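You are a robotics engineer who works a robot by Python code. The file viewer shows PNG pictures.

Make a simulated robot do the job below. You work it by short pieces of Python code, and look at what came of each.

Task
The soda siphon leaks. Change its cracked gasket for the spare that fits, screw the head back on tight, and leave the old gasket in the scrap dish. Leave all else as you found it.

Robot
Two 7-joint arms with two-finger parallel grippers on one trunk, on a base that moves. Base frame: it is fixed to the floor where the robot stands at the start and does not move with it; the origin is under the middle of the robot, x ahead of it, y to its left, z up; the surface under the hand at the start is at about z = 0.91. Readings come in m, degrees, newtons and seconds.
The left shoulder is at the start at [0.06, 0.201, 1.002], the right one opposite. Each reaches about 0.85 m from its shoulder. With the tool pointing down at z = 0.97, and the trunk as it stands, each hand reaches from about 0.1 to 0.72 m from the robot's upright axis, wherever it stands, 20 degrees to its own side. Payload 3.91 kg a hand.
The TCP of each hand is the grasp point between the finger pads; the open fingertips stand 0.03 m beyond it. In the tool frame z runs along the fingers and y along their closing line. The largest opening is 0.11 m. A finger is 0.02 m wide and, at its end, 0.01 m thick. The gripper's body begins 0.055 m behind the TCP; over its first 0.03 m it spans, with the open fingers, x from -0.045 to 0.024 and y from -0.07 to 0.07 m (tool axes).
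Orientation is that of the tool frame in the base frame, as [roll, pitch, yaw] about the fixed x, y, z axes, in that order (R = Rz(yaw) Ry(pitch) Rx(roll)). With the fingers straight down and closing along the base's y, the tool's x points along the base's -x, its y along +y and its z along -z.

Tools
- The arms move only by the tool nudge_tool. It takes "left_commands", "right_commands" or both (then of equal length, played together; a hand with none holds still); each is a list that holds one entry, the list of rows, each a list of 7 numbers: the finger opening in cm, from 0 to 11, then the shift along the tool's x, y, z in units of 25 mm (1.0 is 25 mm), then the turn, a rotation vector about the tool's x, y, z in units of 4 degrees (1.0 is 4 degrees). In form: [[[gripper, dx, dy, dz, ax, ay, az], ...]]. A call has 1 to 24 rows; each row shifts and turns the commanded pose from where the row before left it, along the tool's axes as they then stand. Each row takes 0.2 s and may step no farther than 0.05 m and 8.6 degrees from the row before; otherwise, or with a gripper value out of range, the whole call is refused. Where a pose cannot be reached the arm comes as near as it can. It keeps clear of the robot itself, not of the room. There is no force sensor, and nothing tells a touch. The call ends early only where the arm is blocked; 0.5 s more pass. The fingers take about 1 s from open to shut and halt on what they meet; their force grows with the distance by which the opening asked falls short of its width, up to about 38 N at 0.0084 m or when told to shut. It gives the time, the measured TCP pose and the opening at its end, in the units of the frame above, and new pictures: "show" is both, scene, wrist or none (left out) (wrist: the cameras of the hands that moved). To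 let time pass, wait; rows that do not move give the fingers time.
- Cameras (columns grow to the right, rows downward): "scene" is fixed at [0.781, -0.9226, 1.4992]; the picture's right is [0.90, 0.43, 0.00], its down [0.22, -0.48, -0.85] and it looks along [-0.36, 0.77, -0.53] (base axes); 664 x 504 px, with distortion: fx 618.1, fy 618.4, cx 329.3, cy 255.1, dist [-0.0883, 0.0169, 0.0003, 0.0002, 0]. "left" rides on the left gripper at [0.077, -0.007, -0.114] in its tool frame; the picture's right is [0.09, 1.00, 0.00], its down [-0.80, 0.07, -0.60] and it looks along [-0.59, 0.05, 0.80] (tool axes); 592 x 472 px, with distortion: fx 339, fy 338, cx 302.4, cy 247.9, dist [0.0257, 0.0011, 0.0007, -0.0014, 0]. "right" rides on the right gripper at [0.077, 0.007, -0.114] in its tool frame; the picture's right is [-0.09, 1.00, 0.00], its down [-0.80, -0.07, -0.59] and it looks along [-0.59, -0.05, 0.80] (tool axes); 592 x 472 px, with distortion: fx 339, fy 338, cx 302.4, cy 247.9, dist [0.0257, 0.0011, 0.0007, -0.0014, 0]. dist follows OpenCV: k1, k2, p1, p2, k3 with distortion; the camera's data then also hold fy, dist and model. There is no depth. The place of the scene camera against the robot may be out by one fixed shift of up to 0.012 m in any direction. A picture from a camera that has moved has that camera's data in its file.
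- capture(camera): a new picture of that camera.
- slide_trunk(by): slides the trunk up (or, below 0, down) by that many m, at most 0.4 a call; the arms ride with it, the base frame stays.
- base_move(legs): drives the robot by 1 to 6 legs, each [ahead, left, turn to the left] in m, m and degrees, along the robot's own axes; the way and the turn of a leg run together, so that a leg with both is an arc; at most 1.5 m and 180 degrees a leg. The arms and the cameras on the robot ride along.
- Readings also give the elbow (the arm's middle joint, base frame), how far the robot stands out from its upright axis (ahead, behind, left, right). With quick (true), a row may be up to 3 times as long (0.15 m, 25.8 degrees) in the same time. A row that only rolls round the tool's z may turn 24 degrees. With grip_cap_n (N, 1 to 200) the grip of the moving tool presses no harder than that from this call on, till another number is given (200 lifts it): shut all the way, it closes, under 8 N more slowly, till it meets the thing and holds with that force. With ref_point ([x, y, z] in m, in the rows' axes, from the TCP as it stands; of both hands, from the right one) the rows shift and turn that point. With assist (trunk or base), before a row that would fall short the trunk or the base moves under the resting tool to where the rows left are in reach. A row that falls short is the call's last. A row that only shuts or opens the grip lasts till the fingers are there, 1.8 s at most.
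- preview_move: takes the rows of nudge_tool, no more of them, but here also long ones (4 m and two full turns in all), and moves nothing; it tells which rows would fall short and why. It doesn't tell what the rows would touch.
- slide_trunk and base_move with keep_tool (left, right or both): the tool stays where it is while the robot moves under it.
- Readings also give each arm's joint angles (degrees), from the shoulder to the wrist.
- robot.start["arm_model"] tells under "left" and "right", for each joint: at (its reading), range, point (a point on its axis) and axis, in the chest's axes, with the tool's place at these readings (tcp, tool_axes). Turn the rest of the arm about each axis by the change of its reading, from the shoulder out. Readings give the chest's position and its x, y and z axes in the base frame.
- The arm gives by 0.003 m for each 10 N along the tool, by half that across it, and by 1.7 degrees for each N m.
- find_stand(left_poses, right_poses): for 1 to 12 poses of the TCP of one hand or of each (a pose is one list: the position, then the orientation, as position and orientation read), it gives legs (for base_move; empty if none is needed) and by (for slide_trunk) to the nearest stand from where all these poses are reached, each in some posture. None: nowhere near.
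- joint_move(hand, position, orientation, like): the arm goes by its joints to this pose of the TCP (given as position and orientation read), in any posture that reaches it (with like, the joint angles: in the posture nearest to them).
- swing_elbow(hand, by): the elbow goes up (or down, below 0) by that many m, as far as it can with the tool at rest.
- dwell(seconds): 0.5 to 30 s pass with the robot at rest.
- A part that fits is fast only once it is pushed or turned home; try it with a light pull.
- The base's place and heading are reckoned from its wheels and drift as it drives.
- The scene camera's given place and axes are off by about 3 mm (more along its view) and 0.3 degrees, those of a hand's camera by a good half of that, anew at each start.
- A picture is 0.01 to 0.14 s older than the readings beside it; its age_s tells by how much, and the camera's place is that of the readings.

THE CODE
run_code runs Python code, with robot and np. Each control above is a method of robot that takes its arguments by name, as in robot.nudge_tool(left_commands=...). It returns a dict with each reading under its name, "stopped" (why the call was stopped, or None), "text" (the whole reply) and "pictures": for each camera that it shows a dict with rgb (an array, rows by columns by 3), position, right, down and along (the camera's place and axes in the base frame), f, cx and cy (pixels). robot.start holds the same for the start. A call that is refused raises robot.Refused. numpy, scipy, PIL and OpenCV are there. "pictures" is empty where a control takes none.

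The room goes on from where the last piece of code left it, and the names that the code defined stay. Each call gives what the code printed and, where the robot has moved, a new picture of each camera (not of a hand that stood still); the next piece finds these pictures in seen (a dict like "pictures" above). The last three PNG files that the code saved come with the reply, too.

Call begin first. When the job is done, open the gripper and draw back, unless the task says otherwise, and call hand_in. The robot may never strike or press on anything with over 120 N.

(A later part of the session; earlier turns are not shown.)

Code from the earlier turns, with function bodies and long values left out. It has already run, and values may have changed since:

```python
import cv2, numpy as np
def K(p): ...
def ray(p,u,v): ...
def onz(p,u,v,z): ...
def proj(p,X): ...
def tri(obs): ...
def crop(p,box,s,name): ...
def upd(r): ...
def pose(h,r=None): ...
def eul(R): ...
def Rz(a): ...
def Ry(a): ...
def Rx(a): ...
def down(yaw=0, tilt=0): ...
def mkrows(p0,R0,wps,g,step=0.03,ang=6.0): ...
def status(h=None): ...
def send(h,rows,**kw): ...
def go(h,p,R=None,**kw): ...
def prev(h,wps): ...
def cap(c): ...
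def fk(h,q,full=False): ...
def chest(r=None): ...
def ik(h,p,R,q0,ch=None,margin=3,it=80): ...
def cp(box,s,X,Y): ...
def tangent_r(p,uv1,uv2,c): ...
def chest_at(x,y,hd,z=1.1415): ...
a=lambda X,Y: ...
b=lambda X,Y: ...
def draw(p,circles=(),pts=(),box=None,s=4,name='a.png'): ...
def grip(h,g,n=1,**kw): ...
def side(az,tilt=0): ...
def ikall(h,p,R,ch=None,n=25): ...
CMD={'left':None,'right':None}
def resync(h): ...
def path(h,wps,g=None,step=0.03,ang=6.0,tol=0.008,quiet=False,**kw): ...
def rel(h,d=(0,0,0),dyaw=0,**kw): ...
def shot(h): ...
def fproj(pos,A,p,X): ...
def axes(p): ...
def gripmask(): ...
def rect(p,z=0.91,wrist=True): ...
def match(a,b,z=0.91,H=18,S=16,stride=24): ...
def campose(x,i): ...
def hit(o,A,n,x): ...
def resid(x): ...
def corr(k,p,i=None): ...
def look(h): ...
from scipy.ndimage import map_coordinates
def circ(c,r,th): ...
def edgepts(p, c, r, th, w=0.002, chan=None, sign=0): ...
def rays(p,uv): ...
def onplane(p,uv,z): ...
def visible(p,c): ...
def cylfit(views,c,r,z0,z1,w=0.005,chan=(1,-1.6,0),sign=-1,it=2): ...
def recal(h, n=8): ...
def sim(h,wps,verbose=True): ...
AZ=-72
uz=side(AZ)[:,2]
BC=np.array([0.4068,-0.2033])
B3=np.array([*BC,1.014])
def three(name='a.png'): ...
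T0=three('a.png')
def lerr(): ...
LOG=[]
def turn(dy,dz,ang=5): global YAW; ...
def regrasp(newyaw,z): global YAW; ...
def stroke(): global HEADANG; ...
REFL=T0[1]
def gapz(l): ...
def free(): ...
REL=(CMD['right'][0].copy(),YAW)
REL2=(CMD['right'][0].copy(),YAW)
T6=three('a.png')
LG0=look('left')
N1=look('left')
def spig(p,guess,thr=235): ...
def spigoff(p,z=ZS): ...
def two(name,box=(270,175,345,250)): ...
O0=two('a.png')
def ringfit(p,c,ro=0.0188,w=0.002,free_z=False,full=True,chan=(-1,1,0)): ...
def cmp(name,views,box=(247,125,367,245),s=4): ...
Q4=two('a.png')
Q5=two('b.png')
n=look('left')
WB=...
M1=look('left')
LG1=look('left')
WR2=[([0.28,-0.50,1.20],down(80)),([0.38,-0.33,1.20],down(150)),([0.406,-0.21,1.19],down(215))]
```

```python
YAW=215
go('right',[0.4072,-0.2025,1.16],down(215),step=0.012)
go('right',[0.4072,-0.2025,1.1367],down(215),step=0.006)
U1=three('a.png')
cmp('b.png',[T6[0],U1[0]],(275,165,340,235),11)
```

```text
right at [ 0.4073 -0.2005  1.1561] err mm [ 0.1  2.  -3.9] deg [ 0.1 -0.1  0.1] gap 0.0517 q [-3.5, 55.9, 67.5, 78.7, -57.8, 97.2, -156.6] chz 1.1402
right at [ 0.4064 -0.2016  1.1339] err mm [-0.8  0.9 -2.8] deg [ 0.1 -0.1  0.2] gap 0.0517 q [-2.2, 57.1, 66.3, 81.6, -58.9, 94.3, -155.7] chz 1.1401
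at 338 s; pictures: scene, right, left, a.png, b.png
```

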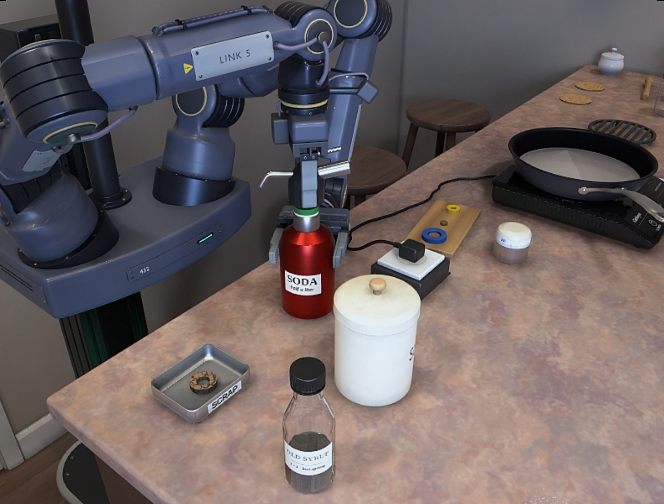

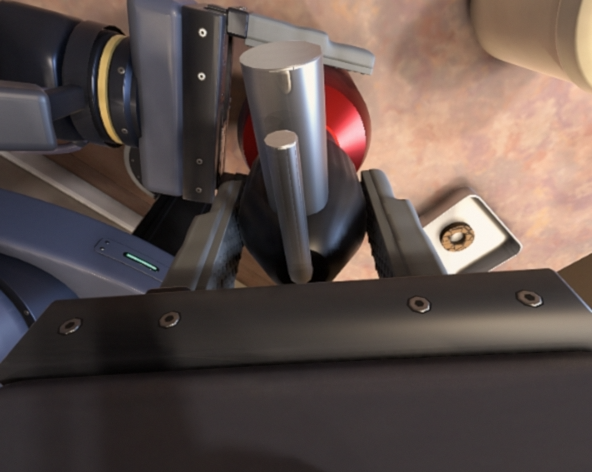

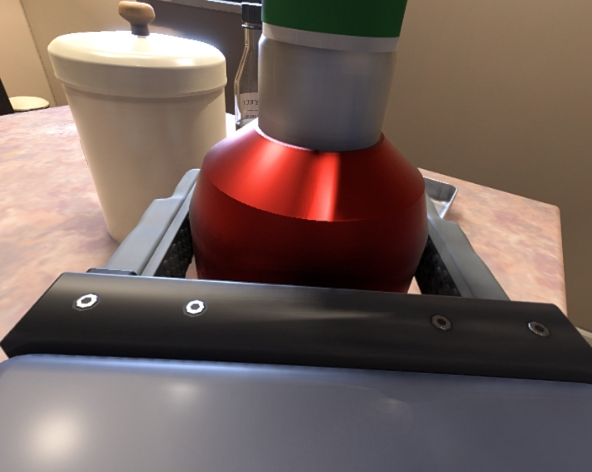

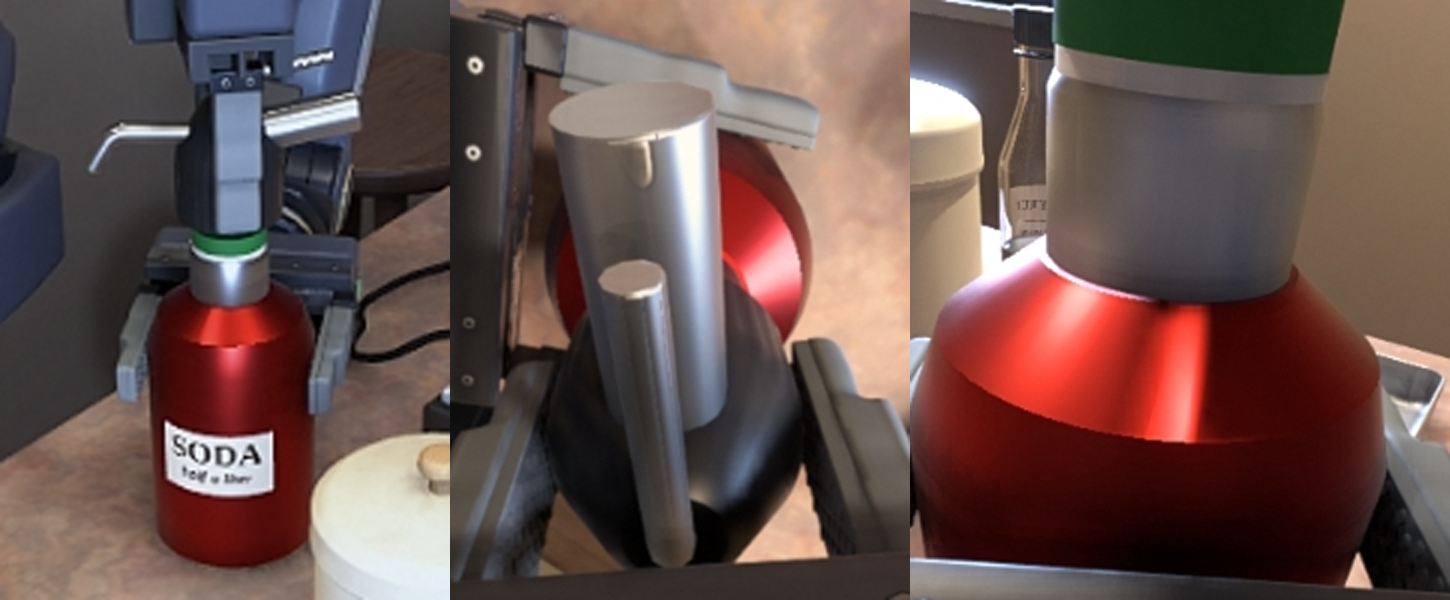

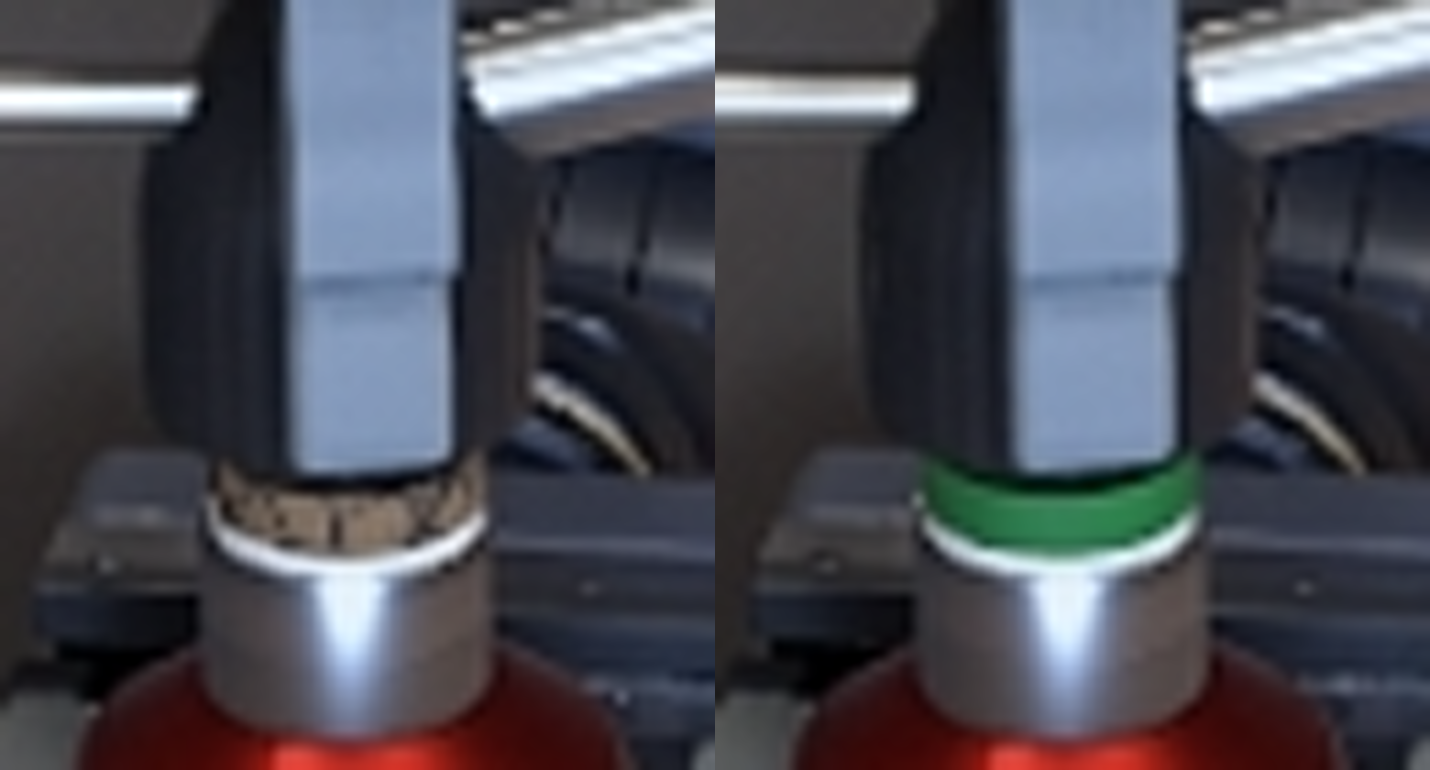

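```python
rel('right',(0.0005,0.0002,-0.012),step=0.003)
U2=three('a.png')
rel('right',(0,0,-0.008),step=0.002)
U3=three('b.png')
```

```text
right at [ 0.4073 -0.2007  1.1214] err mm [-0.4  1.6 -3.3] deg [ 0.1 -0.1  0.1] gap 0.0517 q [-1.7, 57.8, 65.6, 82.9, -59.5, 92.7, -155.2] chz 1.1402
right at [ 0.4082 -0.2025  1.1125] err mm [ 0.5 -0.2 -4.2] deg [ 0.2 -0.1  0.2] gap 0.0515 q [-1.3, 58.3, 65.1, 83.5, -60.0, 91.7, -155.2] chz 1.1401
at 340 s; pictures: scene, right, a.png, b.png
```

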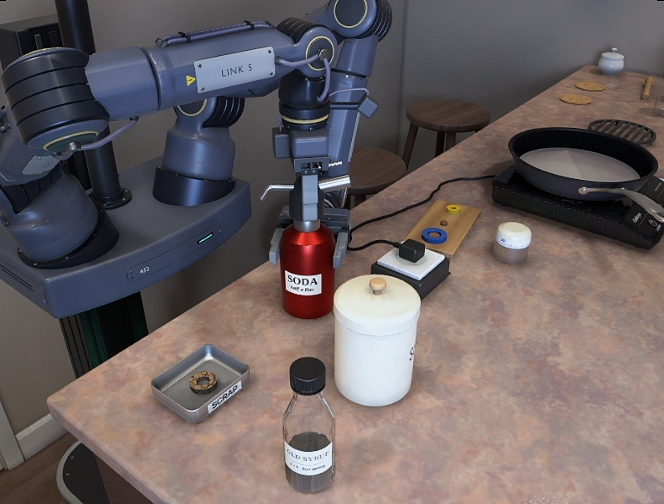

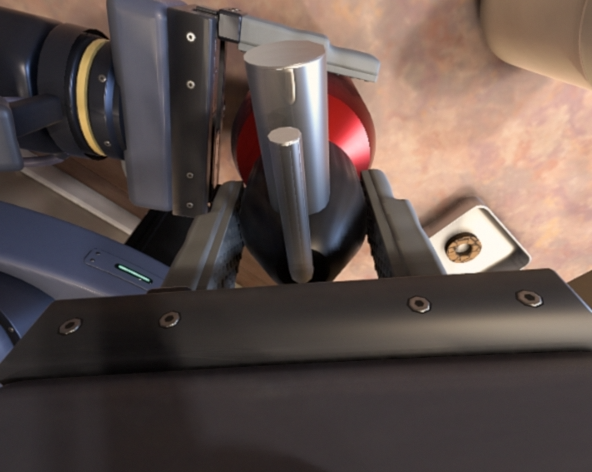

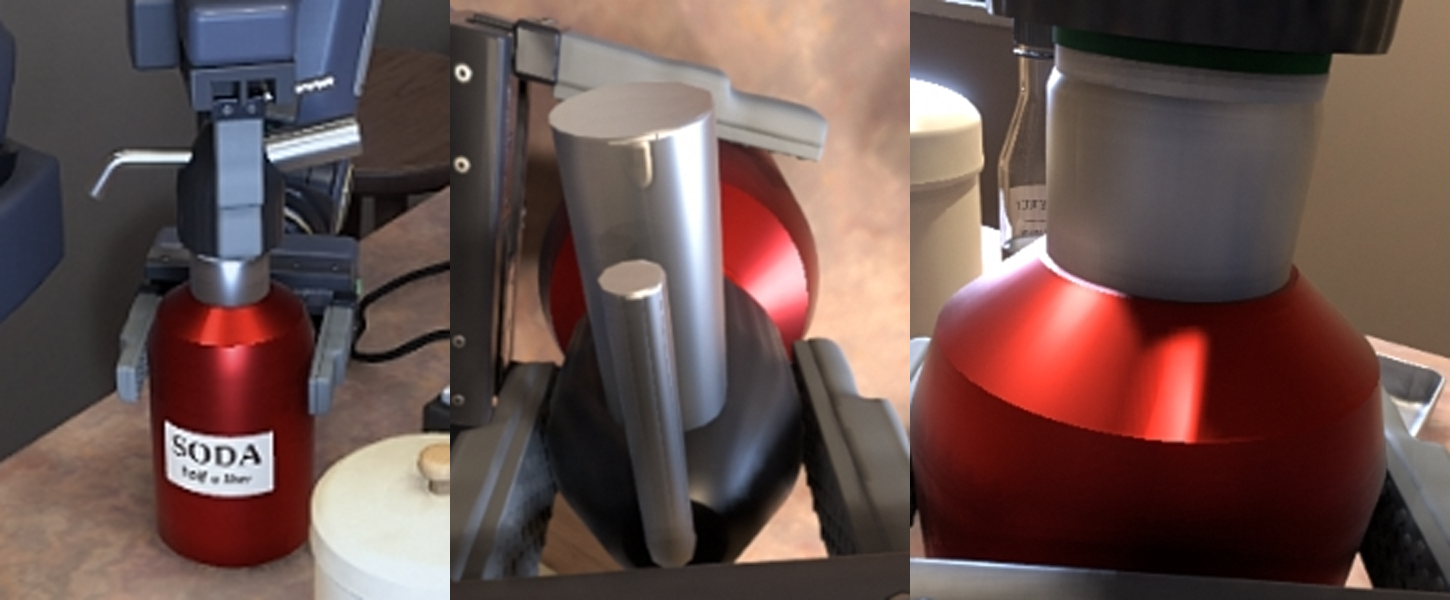

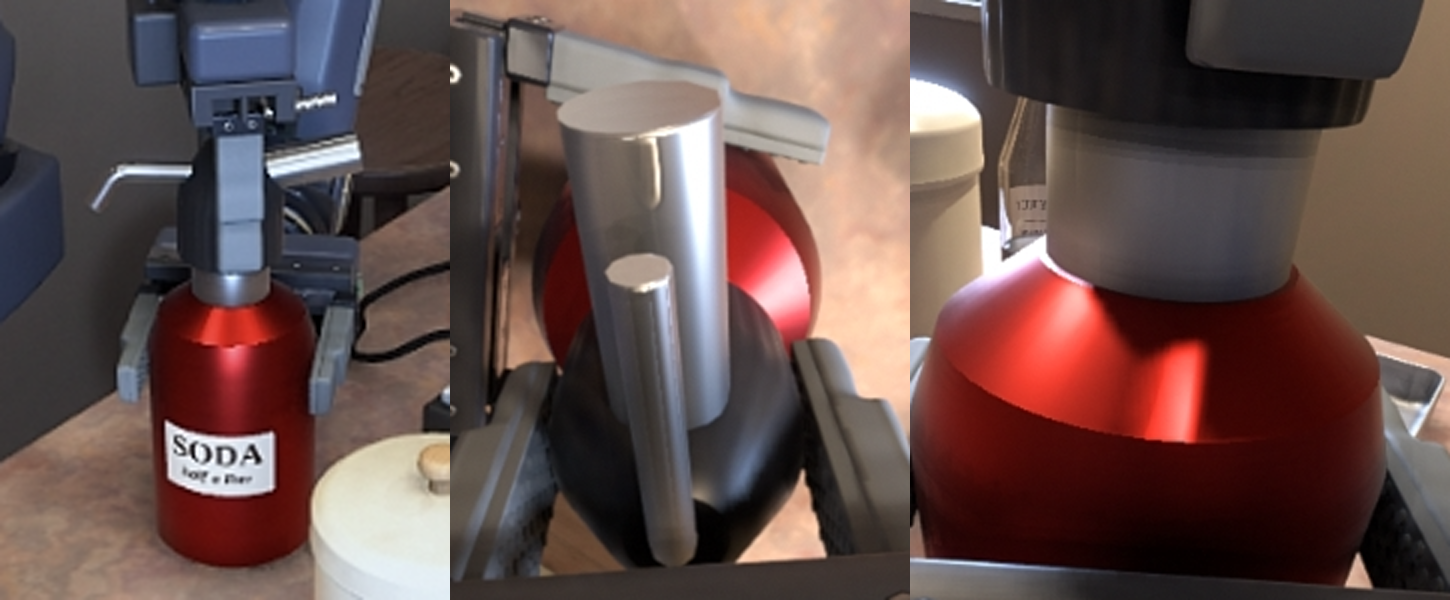

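```python
def prof(l,r,z0,z1,ch=(0.3,0.4,0.3)):
    p=REFL;o=np.array(p['position']);d=o[:2]-BC;d/=np.linalg.norm(d);im=cv2.GaussianBlur(l['rgb'].astype(np.float32),(0,0),0.6)@np.array(ch,np.float32)
    zs=np.arange(z0,z1,0.00005);g=[]
    for a in np.radians(np.arange(-15,16,3)):
        u=np.array([d[0]*np.cos(a)-d[1]*np.sin(a),d[0]*np.sin(a)+d[1]*np.cos(a)])
        uv=proj(p,np.c_[np.tile(BC+r*u,(len(zs),1)),zs]);g.append(map_coordinates(im,[uv[:,1],uv[:,0]],order=3,mode='nearest'))
    return zs,np.mean(g,0)
from scipy.signal import find_peaks
def rim(l):
    zs,g=prof(l,0.0262,1.062,1.088);dg=-np.gradient(np.log(g+8))
    pk,_=find_peaks(dg,height=0.3*dg.max())
    # the rim is the edge above which it is darkest
    k=max(pk,key=lambda k:dg[k]*np.log((g[max(k-14,0)]+8)/(g[min(k+14,len(g)-1)]+8))/(g[min(k+14,len(g)-1)]+8))
    return zs[k]*1000
def foot(l):
    zs,g=prof(l,0.0195,1.052,1.062,(-1,1,0));return zs[np.gradient(g).argmax()]*1000
def gapz(l):
    a,b=rim(l),foot(l);return np.round([a,b,a-b],2)
print(gapz(T0[1]),[ (y,float(gapz(l)[2])) for y,g,l in LOG[-14:]])
print(gapz(U3[1]))
turn(0,-0.002);turn(0,-0.002)
for i in range(4): turn(-15,-0.000125)
U4=three('a.png')
```

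```text
[1068.3  1056.45   11.85] [(215, 19.65), (215, 19.6), (35, 19.6), (55, 19.6), (75, 19.8), (95, 20.0), (115, 20.25), (135, 20.5), (155, 20.75), (175, 20.55), (195, 20.7), (215, 22.55), (215, 23.85), (215, 28.65)]
[1078.25 1055.25   23.  ]
yaw 215 cmdz 1.1147 Rerr [ 0.9  0.6 -2.1  0.3 -0.2  0.1] L [0.1 1.6 0.9] [0.1 0.1 0.1] gap [1077.3  1055.35   21.95] q7 -155.1 0.0516 0.0858
yaw 215 cmdz 1.1127 Rerr [ 0.7  0.7 -0.2  0.2 -0.2  0.1] L [0.  1.6 0.9] [ 0.1  0.  -0. ] gap [1076.4 1055.4   21. ] q7 -155.1 0.0516 0.0858
yaw 200 cmdz 1.1126 Rerr [ 0.4  0.7 -0.3  0.2 -0.2  0.3] L [-0.1  1.6  0.8] [ 0.1 -0.  -0.1] gap [1076.5  1055.35   21.15] q7 -140.7 0.0516 0.0858
yaw 185 cmdz 1.1125 Rerr [ 0.5  1.  -0.2  0.  -0.3  0.2] L [0.  1.7 0.9] [ 0.1 -0.  -0. ] gap [1076.  1055.2   20.8] q7 -126.5 0.0516 0.0858
yaw 170 cmdz 1.1123 Rerr [ 0.9  0.7 -0.1  0.1 -0.2  0.2] L [0.2 1.5 0.9] [ 0.1  0.1 -0. ] gap [1075.85 1055.2    20.65] q7 -112.4 0.0516 0.0858
yaw 155 cmdz 1.1122 Rerr [ 0.2  0.3 -0.7  0.1 -0.3 -0.1] L [0.1 1.5 0.9] [ 0.2  0.  -0.1] gap [1075.7 1055.2   20.5] q7 -98.1 0.0516 0.0858
at 345 s; pictures: scene, right, left, a.png
```

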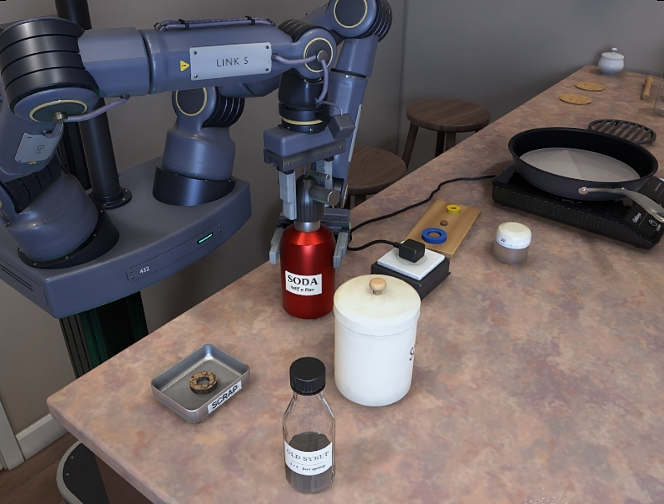

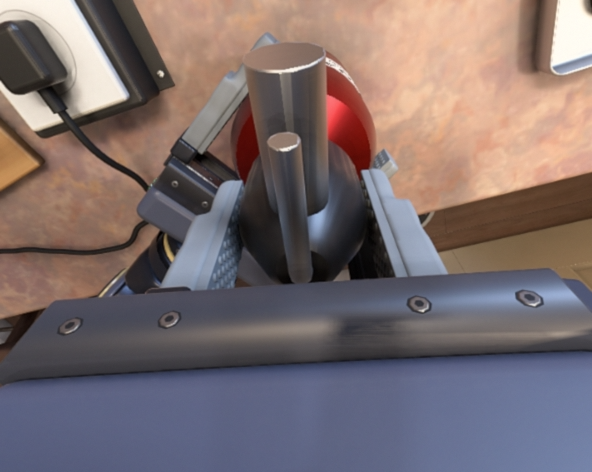

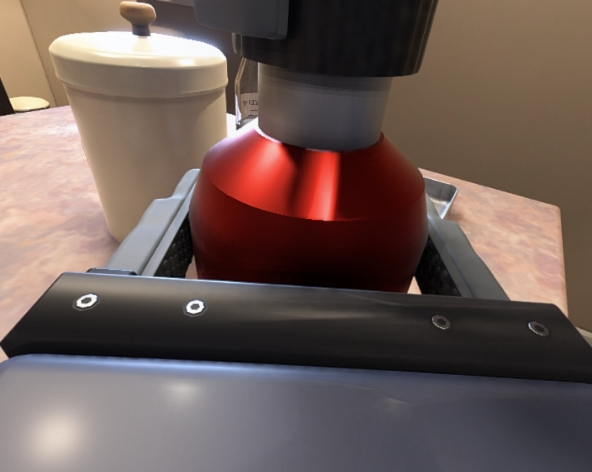

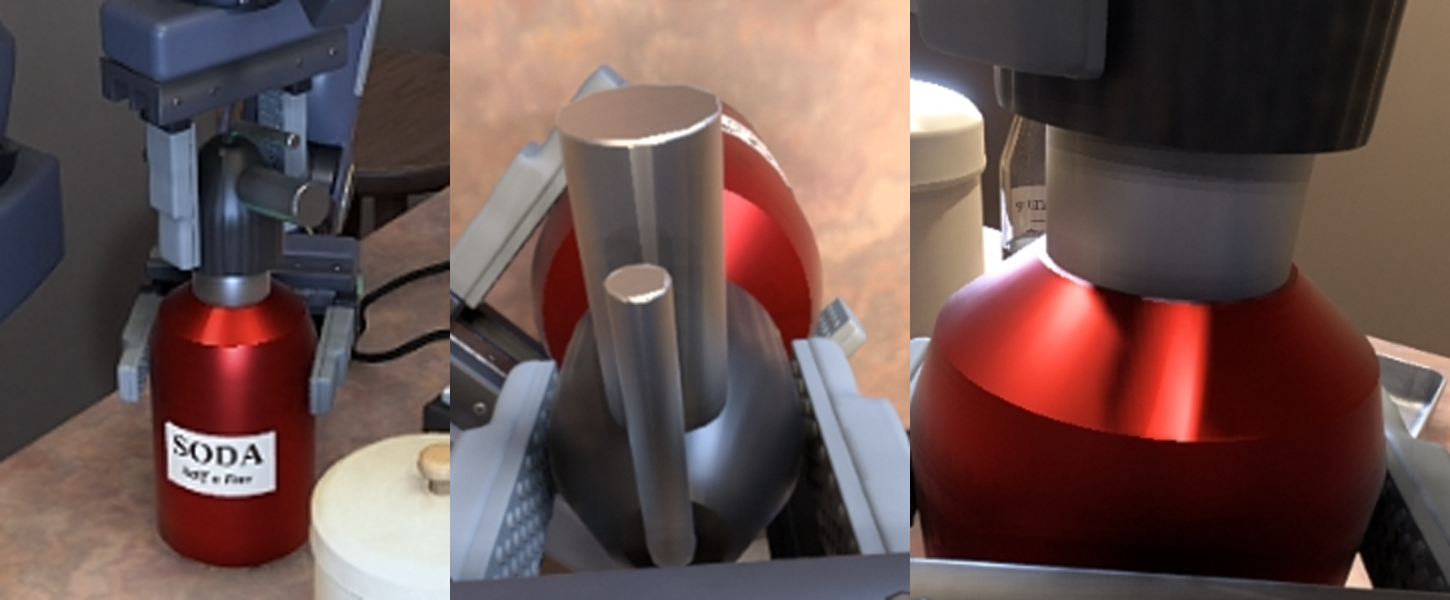

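```python
HEADANG=1100-60
for i in range(8): turn(-32.5,-0.00027);HEADANG-=32.5
print(HEADANG,'expected gap',11.85+HEADANG*0.00833)
turn(0,0.006);turn(0,-0.004)
U5=three('a.png')
```

```text
yaw 122.5 cmdz 1.1119 Rerr [ 0.1  0.4 -0.7 -0.1 -0.2  0.1] L [0.  1.5 0.8] [ 0.1 -0.  -0.2] gap [1075.8 1055.2   20.6] q7 -67.8 0.0516 0.0858
yaw 90.0 cmdz 1.1117 Rerr [ 0.6  1.1 -1.  -0.2 -0.   0.3] L [0.  1.6 0.8] [ 0.2 -0.1 -0.1] gap [1075.3 1055.2   20.1] q7 -38.4 0.0516 0.0858
yaw 57.5 cmdz 1.1114 Rerr [ 0.7  0.7 -0.9 -0.1  0.1  0.2] L [0.  1.4 0.9] [ 0.2 -0.1 -0.1] gap [1075.25 1055.2    20.05] q7 -8.2 0.0516 0.0858
yaw 25.0 cmdz 1.1111 Rerr [ 0.6  2.4 -1.1 -0.1  0.3  0.2] L [0.2 1.5 0.9] [ 0.2  0.1 -0.1] gap [1075.  1055.4   19.6] q7 21.7 0.0516 0.0858
yaw -7.5 cmdz 1.1109 Rerr [ 0.6  2.  -1.2  0.1  0.2  0.3] L [0.2 1.4 0.9] [ 0.3  0.  -0.1] gap [1074.75 1055.2    19.55] q7 50.8 0.0516 0.0858
yaw -40.0 cmdz 1.1106 Rerr [ 1.2 -0.7 -0.3  0.1  0.2  0.1] L [0.3 1.3 0.9] [ 0.2  0.  -0.1] gap [1074.45 1055.35   19.1 ] q7 80.5 0.0516 0.0858
yaw -72.5 cmdz 1.1103 Rerr [ 1.4 -0.7 -0.3  0.2  0.5  0.1] L [ 2.1  1.6 -0.7] [ 0.3  0.1 -0.2] gap [1074.15 1055.2    18.95] q7 109.5 0.0516 0.0858
yaw -105.0 cmdz 1.11 Rerr [ 1.3 -0.6 -0.2  0.1  0.2  0.2] L [ 2.2  1.6 -0.7] [0.2 0.1 0.1] gap [1073.9 1055.2   18.7] q7 139.2 0.0516 0.0858
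780.0 expected gap 18.3474
yaw -105.0 cmdz 1.116 Rerr [ 0.5  0.  -5.   0.1  0.2  0.3] L [0.8 1.4 0.9] [ 0.2  0.2 -0.1] gap [1073.9 1055.2   18.7] q7 139.1 0.0516 0.0858
yaw -105.0 cmdz 1.112 Rerr [ 1.2 -0.6 -3.3  0.2  0.1  0.3] L [0.3 1.  0. ] [0.3 0.  0.1] gap [1073.9 1055.2   18.7] q7 139.2 0.0516 0.0858
at 360 s; pictures: scene, right, a.png
```

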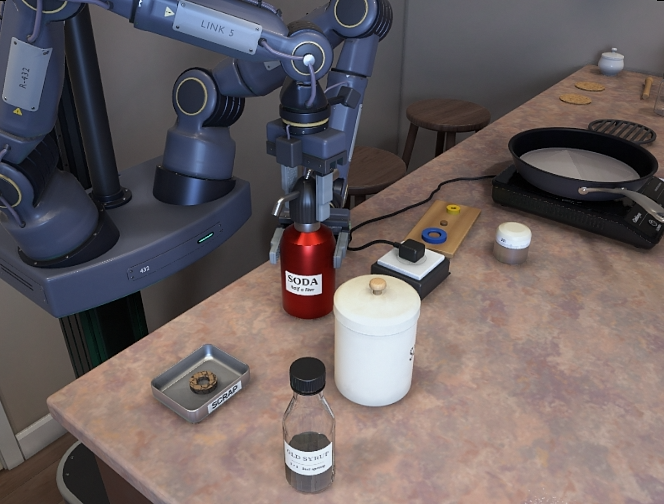

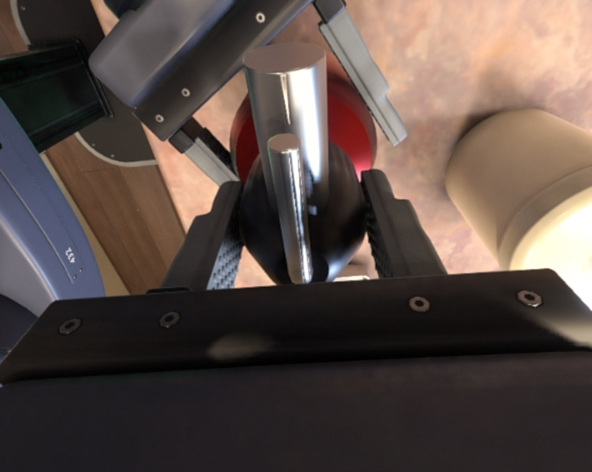

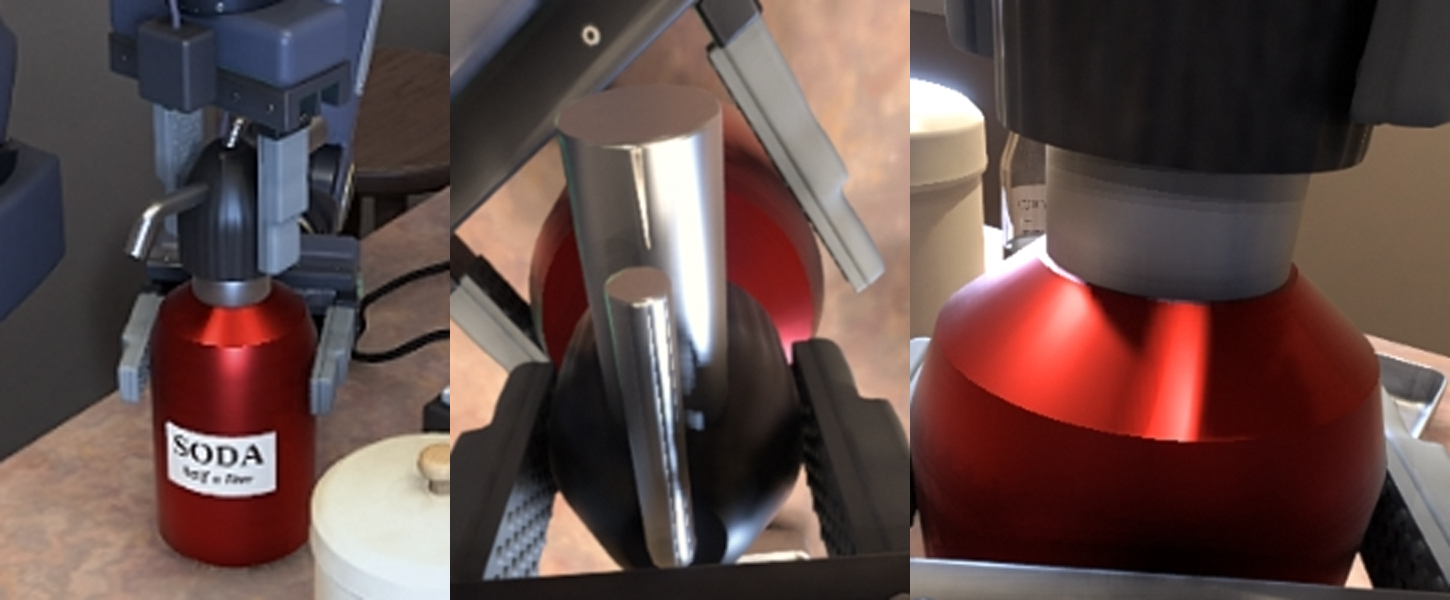

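```python
def strokein(y0=75,y1=-105,n=6):
    global HEADANG
    regrasp(y0,1.1065+HEADANG*0.003/360)
    grip('right',0,2)
    turn(0,-0.001)
    d=(y1-y0)/n
    for i in range(n): turn(d,d*0.003/360);HEADANG+=d
    print(HEADANG,'expected gap',round(11.85+HEADANG*0.00833,2))
p,R=CMD['right'];print(p)
strokein()
U6=three('a.png')
strokein()
U7=three('b.png')
```

```text
[ 0.4077 -0.2023  1.112 ]
right gap 0.0744 pos [0.4076, -0.2018, 1.1133] [179.9, 0.3, 75.3]
right at [ 0.4087 -0.2024  1.2055] err mm [ 1.  -0.1  0.5] deg [ 0.4 -0.1  0.5] gap 0.0744 q [-16.8, 42.2, 41.5, 72.2, -38.0, 92.1, -29.6] chz 1.1415
right at [ 0.4091 -0.2028  1.1115] err mm [ 1.4 -0.5 -1.5] deg [ 0.4 -0.1  0.1] gap 0.0744 q [-12.8, 46.4, 39.5, 83.6, -42.0, 78.7, -25.7] chz 1.1393
right gap 0.0514 pos [0.4077, -0.2015, 1.1121] [179.7, 0.0, -104.8]
yaw 75 cmdz 1.112 Rerr [-0.1  0.7  0.1  0.1  0.3  0.2] L [ 0.3  1.  -0.1] [ 0.1 -0.   0. ] gap [1073.9 1055.2   18.7] q7 -25.8 0.0514 0.0858
yaw 45.0 cmdz 1.1118 Rerr [-0.2  0.6  0.   0.3  0.   0.3] L [ 0.2  1.  -0.2] [ 0.2 -0.1  0. ] gap [1073.6  1055.45   18.15] q7 2.0 0.0514 0.0858
yaw 15.0 cmdz 1.1115 Rerr [-0.4 -0.9 -0.7  0.3 -0.   0.1] L [ 0.2  0.9 -0.1] [ 0.2 -0.1  0.1] gap [1073.4  1055.25   18.15] q7 29.2 0.0514 0.0858
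yaw -15.0 cmdz 1.1112 Rerr [-0.2 -0.7 -0.6  0.1  0.1  0.1] L [ 0.3  1.  -0.2] [ 0.1 -0.   0.1] gap [1073.1 1055.2   17.9] q7 56.8 0.0514 0.0858
yaw -45.0 cmdz 1.111 Rerr [-0.3 -0.6 -0.7  0.1 -0.1  0.1] L [ 0.3  1.1 -0.1] [ 0.1 -0.  -0.1] gap [1072.9  1055.35   17.55] q7 83.7 0.0514 0.0858
yaw -75.0 cmdz 1.1107 Rerr [ 0.6  0.1  0.4 -0.  -0.2  0.3] L [ 0.2  1.  -0.2] [ 0.2 -0.1 -0.2] gap [1072.6  1055.15   17.45] q7 111.2 0.0514 0.0858
yaw -105.0 cmdz 1.1105 Rerr [ 0.4  0.2  0.4 -0.1 -0.2  0.4] L [ 0.2  1.  -0.2] [ 0.2 -0.1  0. ] gap [1072.35 1055.15   17.2 ] q7 137.8 0.0514 0.0858
600.0 expected gap 16.85
right gap 0.0749 pos [0.408, -0.2021, 1.1116] [179.9, 0.1, 75.4]
right at [ 0.4081 -0.2018  1.2061] err mm [0.4 0.5 1.1] deg [0.  0.4 0.1] gap 0.0749 q [-18.6, 41.5, 38.2, 71.9, -36.1, 91.8, -30.5] chz 1.1416
right at [ 0.4086 -0.2015  1.1125] err mm [0.9 0.8 1. ] deg [-0.  -0.1  0.1] gap 0.0749 q [-14.5, 45.5, 36.9, 83.8, -40.3, 77.9, -26.5] chz 1.1416
right gap 0.0517 pos [0.4084, -0.2017, 1.1134] [-179.9, 0.0, -104.9]
yaw 75 cmdz 1.1105 Rerr [ 0.7  0.6  2.9 -0.  -0.1  0. ] L [ 0.2  1.2 -0.2] [ 0.1 -0.1  0.1] gap [1072.3  1055.15   17.15] q7 -26.5 0.0517 0.0858
yaw 45.0 cmdz 1.1102 Rerr [0.6 0.6 3.  0.  0.  0.4] L [ 0.2  1.2 -0.2] [ 0.3 -0.1  0. ] gap [1072.05 1055.3    16.75] q7 0.3 0.0517 0.0857
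yaw 15.0 cmdz 1.11 Rerr [0.5 0.7 2.9 0.  0.  0.2] L [ 0.2  1.2 -0.2] [ 0.2 -0.1  0. ] gap [1071.8  1055.25   16.55] q7 28.1 0.0517 0.0857
yaw -15.0 cmdz 1.1097 Rerr [ 0.1 -0.9  3.5  0.  -0.   0.1] L [ 0.2  1.2 -0.2] [ 0.3 -0.1 -0. ] gap [1071.55 1055.1    16.45] q7 55.2 0.0517 0.0857
yaw -45.0 cmdz 1.1095 Rerr [ 0.1 -0.8  3.4  0.1 -0.2  0.3] L [ 0.2  1.2 -0.2] [ 0.1 -0.   0. ] gap [1071.25 1055.35   15.9 ] q7 82.6 0.0517 0.0857
yaw -75.0 cmdz 1.1092 Rerr [ 0.4 -1.   3.5  0.1  0.1  0.3] L [ 0.2  1.1 -0.1] [ 0.2 -0.  -0. ] gap [1071.05 1055.1    15.95] q7 109.3 0.0517 0.0857
yaw -105.0 cmdz 1.109 Rerr [ 0.   0.7  2.   0.1 -0.1  0.1] L [ 0.2  1.2 -0.2] [ 0.2 -0.1 -0.1] gap [1070.8 1055.1   15.7] q7 136.2 0.0517 0.0857
420.0 expected gap 15.35
at 402 s; pictures: scene, left, a.png, b.png
```

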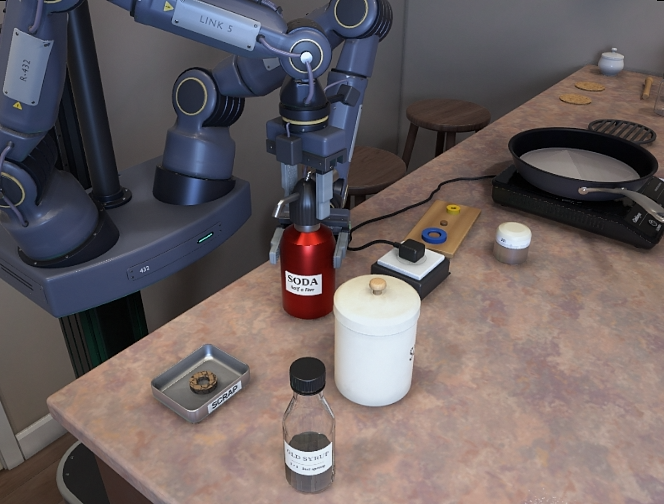

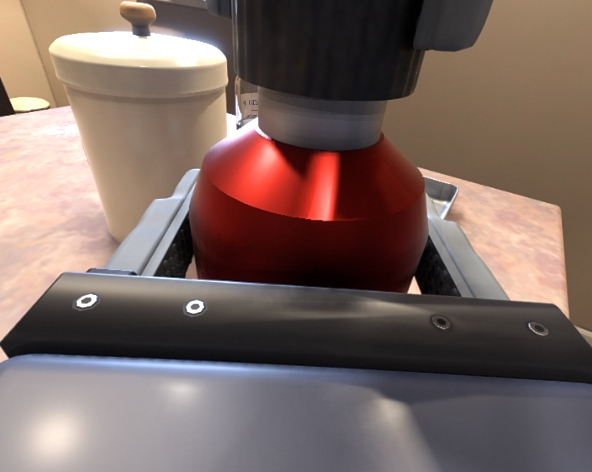

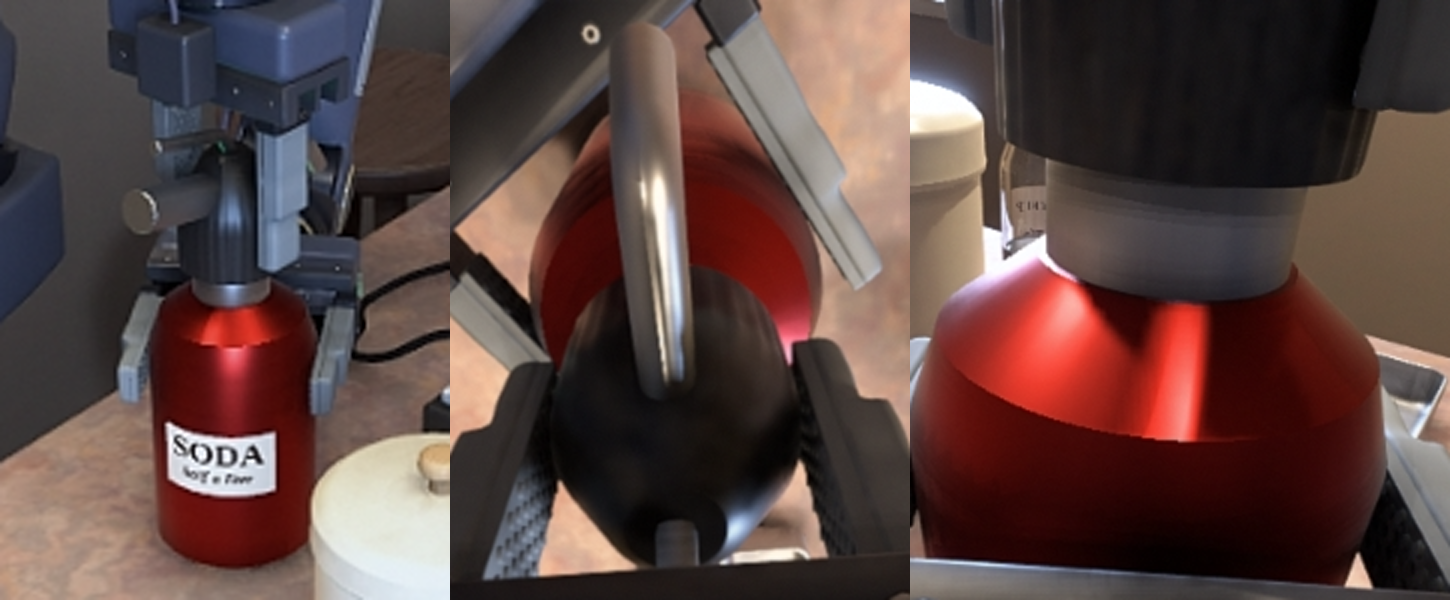

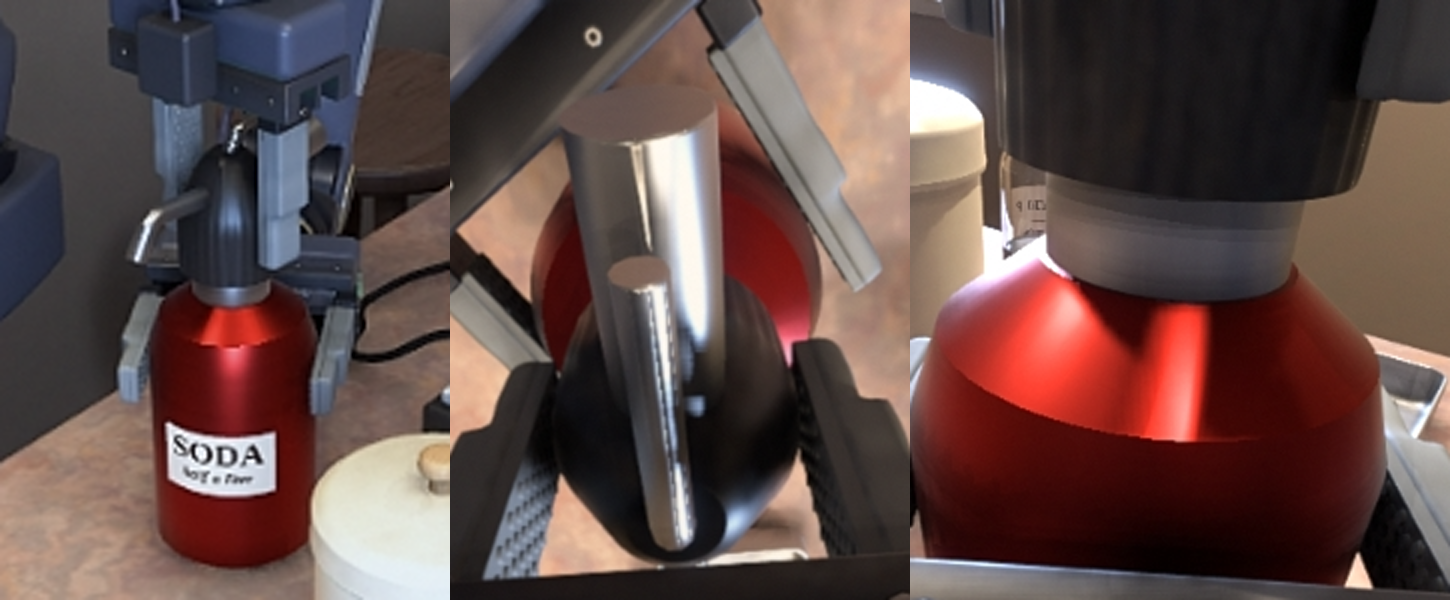

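```python
def strokein(y0=75,y1=-105,n=6,zb=1.1025):
    global HEADANG
    regrasp(y0,zb+HEADANG*0.003/360)
    grip('right',0,2)
    turn(0,-0.0005)
    d=(y1-y0)/n
    for i in range(n): turn(d,d*0.003/360);HEADANG+=d
    print(HEADANG,'expected gap',round(11.85+HEADANG*0.00833,2))
strokein()
U6=three('a.png')
strokein()
U7=three('b.png')
```

```text
right gap 0.0748 pos [0.4065, -0.2016, 1.1104] [-180.0, -0.1, 75.0]
right at [ 0.4093 -0.2024  1.2075] err mm [ 1.6 -0.1  2.5] deg [0.1 0.2 0.1] gap 0.0748 q [-19.6, 41.0, 36.3, 71.5, -34.9, 91.4, -31.5] chz 1.1411
right at [ 0.4082 -0.2011  1.107 ] err mm [0.5 1.2 1. ] deg [ 0.1  0.2 -0.1] gap 0.0748 q [-16.3, 44.8, 33.0, 84.1, -38.0, 76.0, -27.9] chz 1.1411
right gap 0.0516 pos [0.4089, -0.2032, 1.1084] [179.7, 0.2, -104.9]
yaw 75 cmdz 1.1055 Rerr [ 1.3 -0.8  2.9  0.3  0.2  0.1] L [ 0.2  1.2 -0.2] [ 0.2 -0.1  0. ] gap [1070.8 1055.1   15.7] q7 -28.2 0.0516 0.0857
yaw 45.0 cmdz 1.1052 Rerr [ 1.5 -1.   3.   0.3  0.3  0.2] L [ 0.3  1.2 -0.1] [ 0.2  0.  -0. ] gap [1070.5  1055.35   15.15] q7 -0.8 0.0516 0.0857
yaw 15.0 cmdz 1.105 Rerr [ 1.5 -1.1  2.9  0.3  0.1  0.3] L [ 0.3  1.2 -0.1] [ 0.1 -0.  -0. ] gap [1070.25 1055.3    14.95] q7 26.3 0.0516 0.0857
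yaw -15.0 cmdz 1.1047 Rerr [ 0.9  1.4  3.5  0.2 -0.1  0.1] L [ 0.3  1.4 -0.1] [ 0.1 -0.   0. ] gap [1070.   1054.95   15.05] q7 53.5 0.0516 0.0857
yaw -45.0 cmdz 1.1045 Rerr [-1.1  0.9  1.4  0.1 -0.1 -0.1] L [0.2 1.8 0.9] [ 0.1 -0.1 -0.1] gap [1069.7  1055.35   14.35] q7 81.5 0.0516 0.0857
yaw -75.0 cmdz 1.1042 Rerr [ 0.3  0.2  2.8 -0.   0.1  0.4] L [0.6 1.5 1. ] [ 0.   0.1 -0.1] gap [1069.5 1054.9   14.6] q7 107.7 0.0516 0.0857
yaw -105.0 cmdz 1.104 Rerr [-0.1  0.5  2.7 -0.1 -0.1  0.2] L [0.4 1.8 1. ] [ 0.   0.1 -0.1] gap [1069.25 1054.85   14.4 ] q7 134.4 0.0516 0.0857
240.0 expected gap 13.85
right gap 0.0745 pos [0.4074, -0.2015, 1.1079] [-180.0, 0.1, 75.2]
right at [ 0.4082 -0.202   1.2103] err mm [0.5 0.3 5.3] deg [0.2 0.4 0.4] gap 0.0745 q [-22.2, 39.9, 31.5, 71.1, -32.0, 90.7, -33.7] chz 1.1409
right at [ 0.4079 -0.2017  1.1083] err mm [0.2 0.6 3.8] deg [0.2 0.3 0.2] gap 0.0745 q [-18.3, 44.0, 29.8, 83.9, -35.8, 75.2, -29.7] chz 1.1408
right gap 0.0514 pos [0.4082, -0.2018, 1.1078] [179.7, 0.1, -104.8]
yaw 75 cmdz 1.104 Rerr [0.5 0.5 3.8 0.2 0.3 0.2] L [0.3 1.5 0.8] [ 0.2 -0.   0. ] gap [1069.2  1054.85   14.35] q7 -29.6 0.0514 0.0857
yaw 45.0 cmdz 1.1038 Rerr [0.7 0.3 3.8 0.3 0.3 0.4] L [0.5 1.5 0.9] [ 0.3  0.  -0. ] gap [1068.95 1055.3    13.65] q7 -2.8 0.0514 0.0857
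yaw 15.0 cmdz 1.1035 Rerr [1.  0.3 3.9 0.4 0.2 0.1] L [0.7 1.4 0.9] [ 0.3  0.1 -0. ] gap [1068.65 1055.35   13.3 ] q7 25.2 0.0514 0.0857
yaw -15.0 cmdz 1.1032 Rerr [0.2 0.  3.8 0.3 0.1 0.1] L [0.4 2.2 0.5] [0.3 0.2 0.1] gap [1068.45 1054.2    14.25] q7 52.1 0.0514 0.0857
yaw -45.0 cmdz 1.103 Rerr [ 0.2  0.2  3.7  0.2 -0.1  0.2] L [0.4 2.2 0.5] [0.2 0.2 0.1] gap [1068.2 1055.3   12.9] q7 78.9 0.0514 0.0857
yaw -75.0 cmdz 1.1027 Rerr [ 0.2  0.3  3.8  0.  -0.1  0.3] L [0.4 2.3 0.4] [0.3 0.2 0. ] gap [1067.95 1054.1    13.85] q7 105.6 0.0514 0.0857
yaw -105.0 cmdz 1.1025 Rerr [ 0.4  0.7  4.3  0.  -0.2  0.1] L [0.1 2.1 0.4] [ 0.3 -0.  -0.1] gap [1067.65 1054.     13.65] q7 132.3 0.0514 0.0857
60.0 expected gap 12.35
at 445 s; pictures: scene, right, left, a.png, b.png
```

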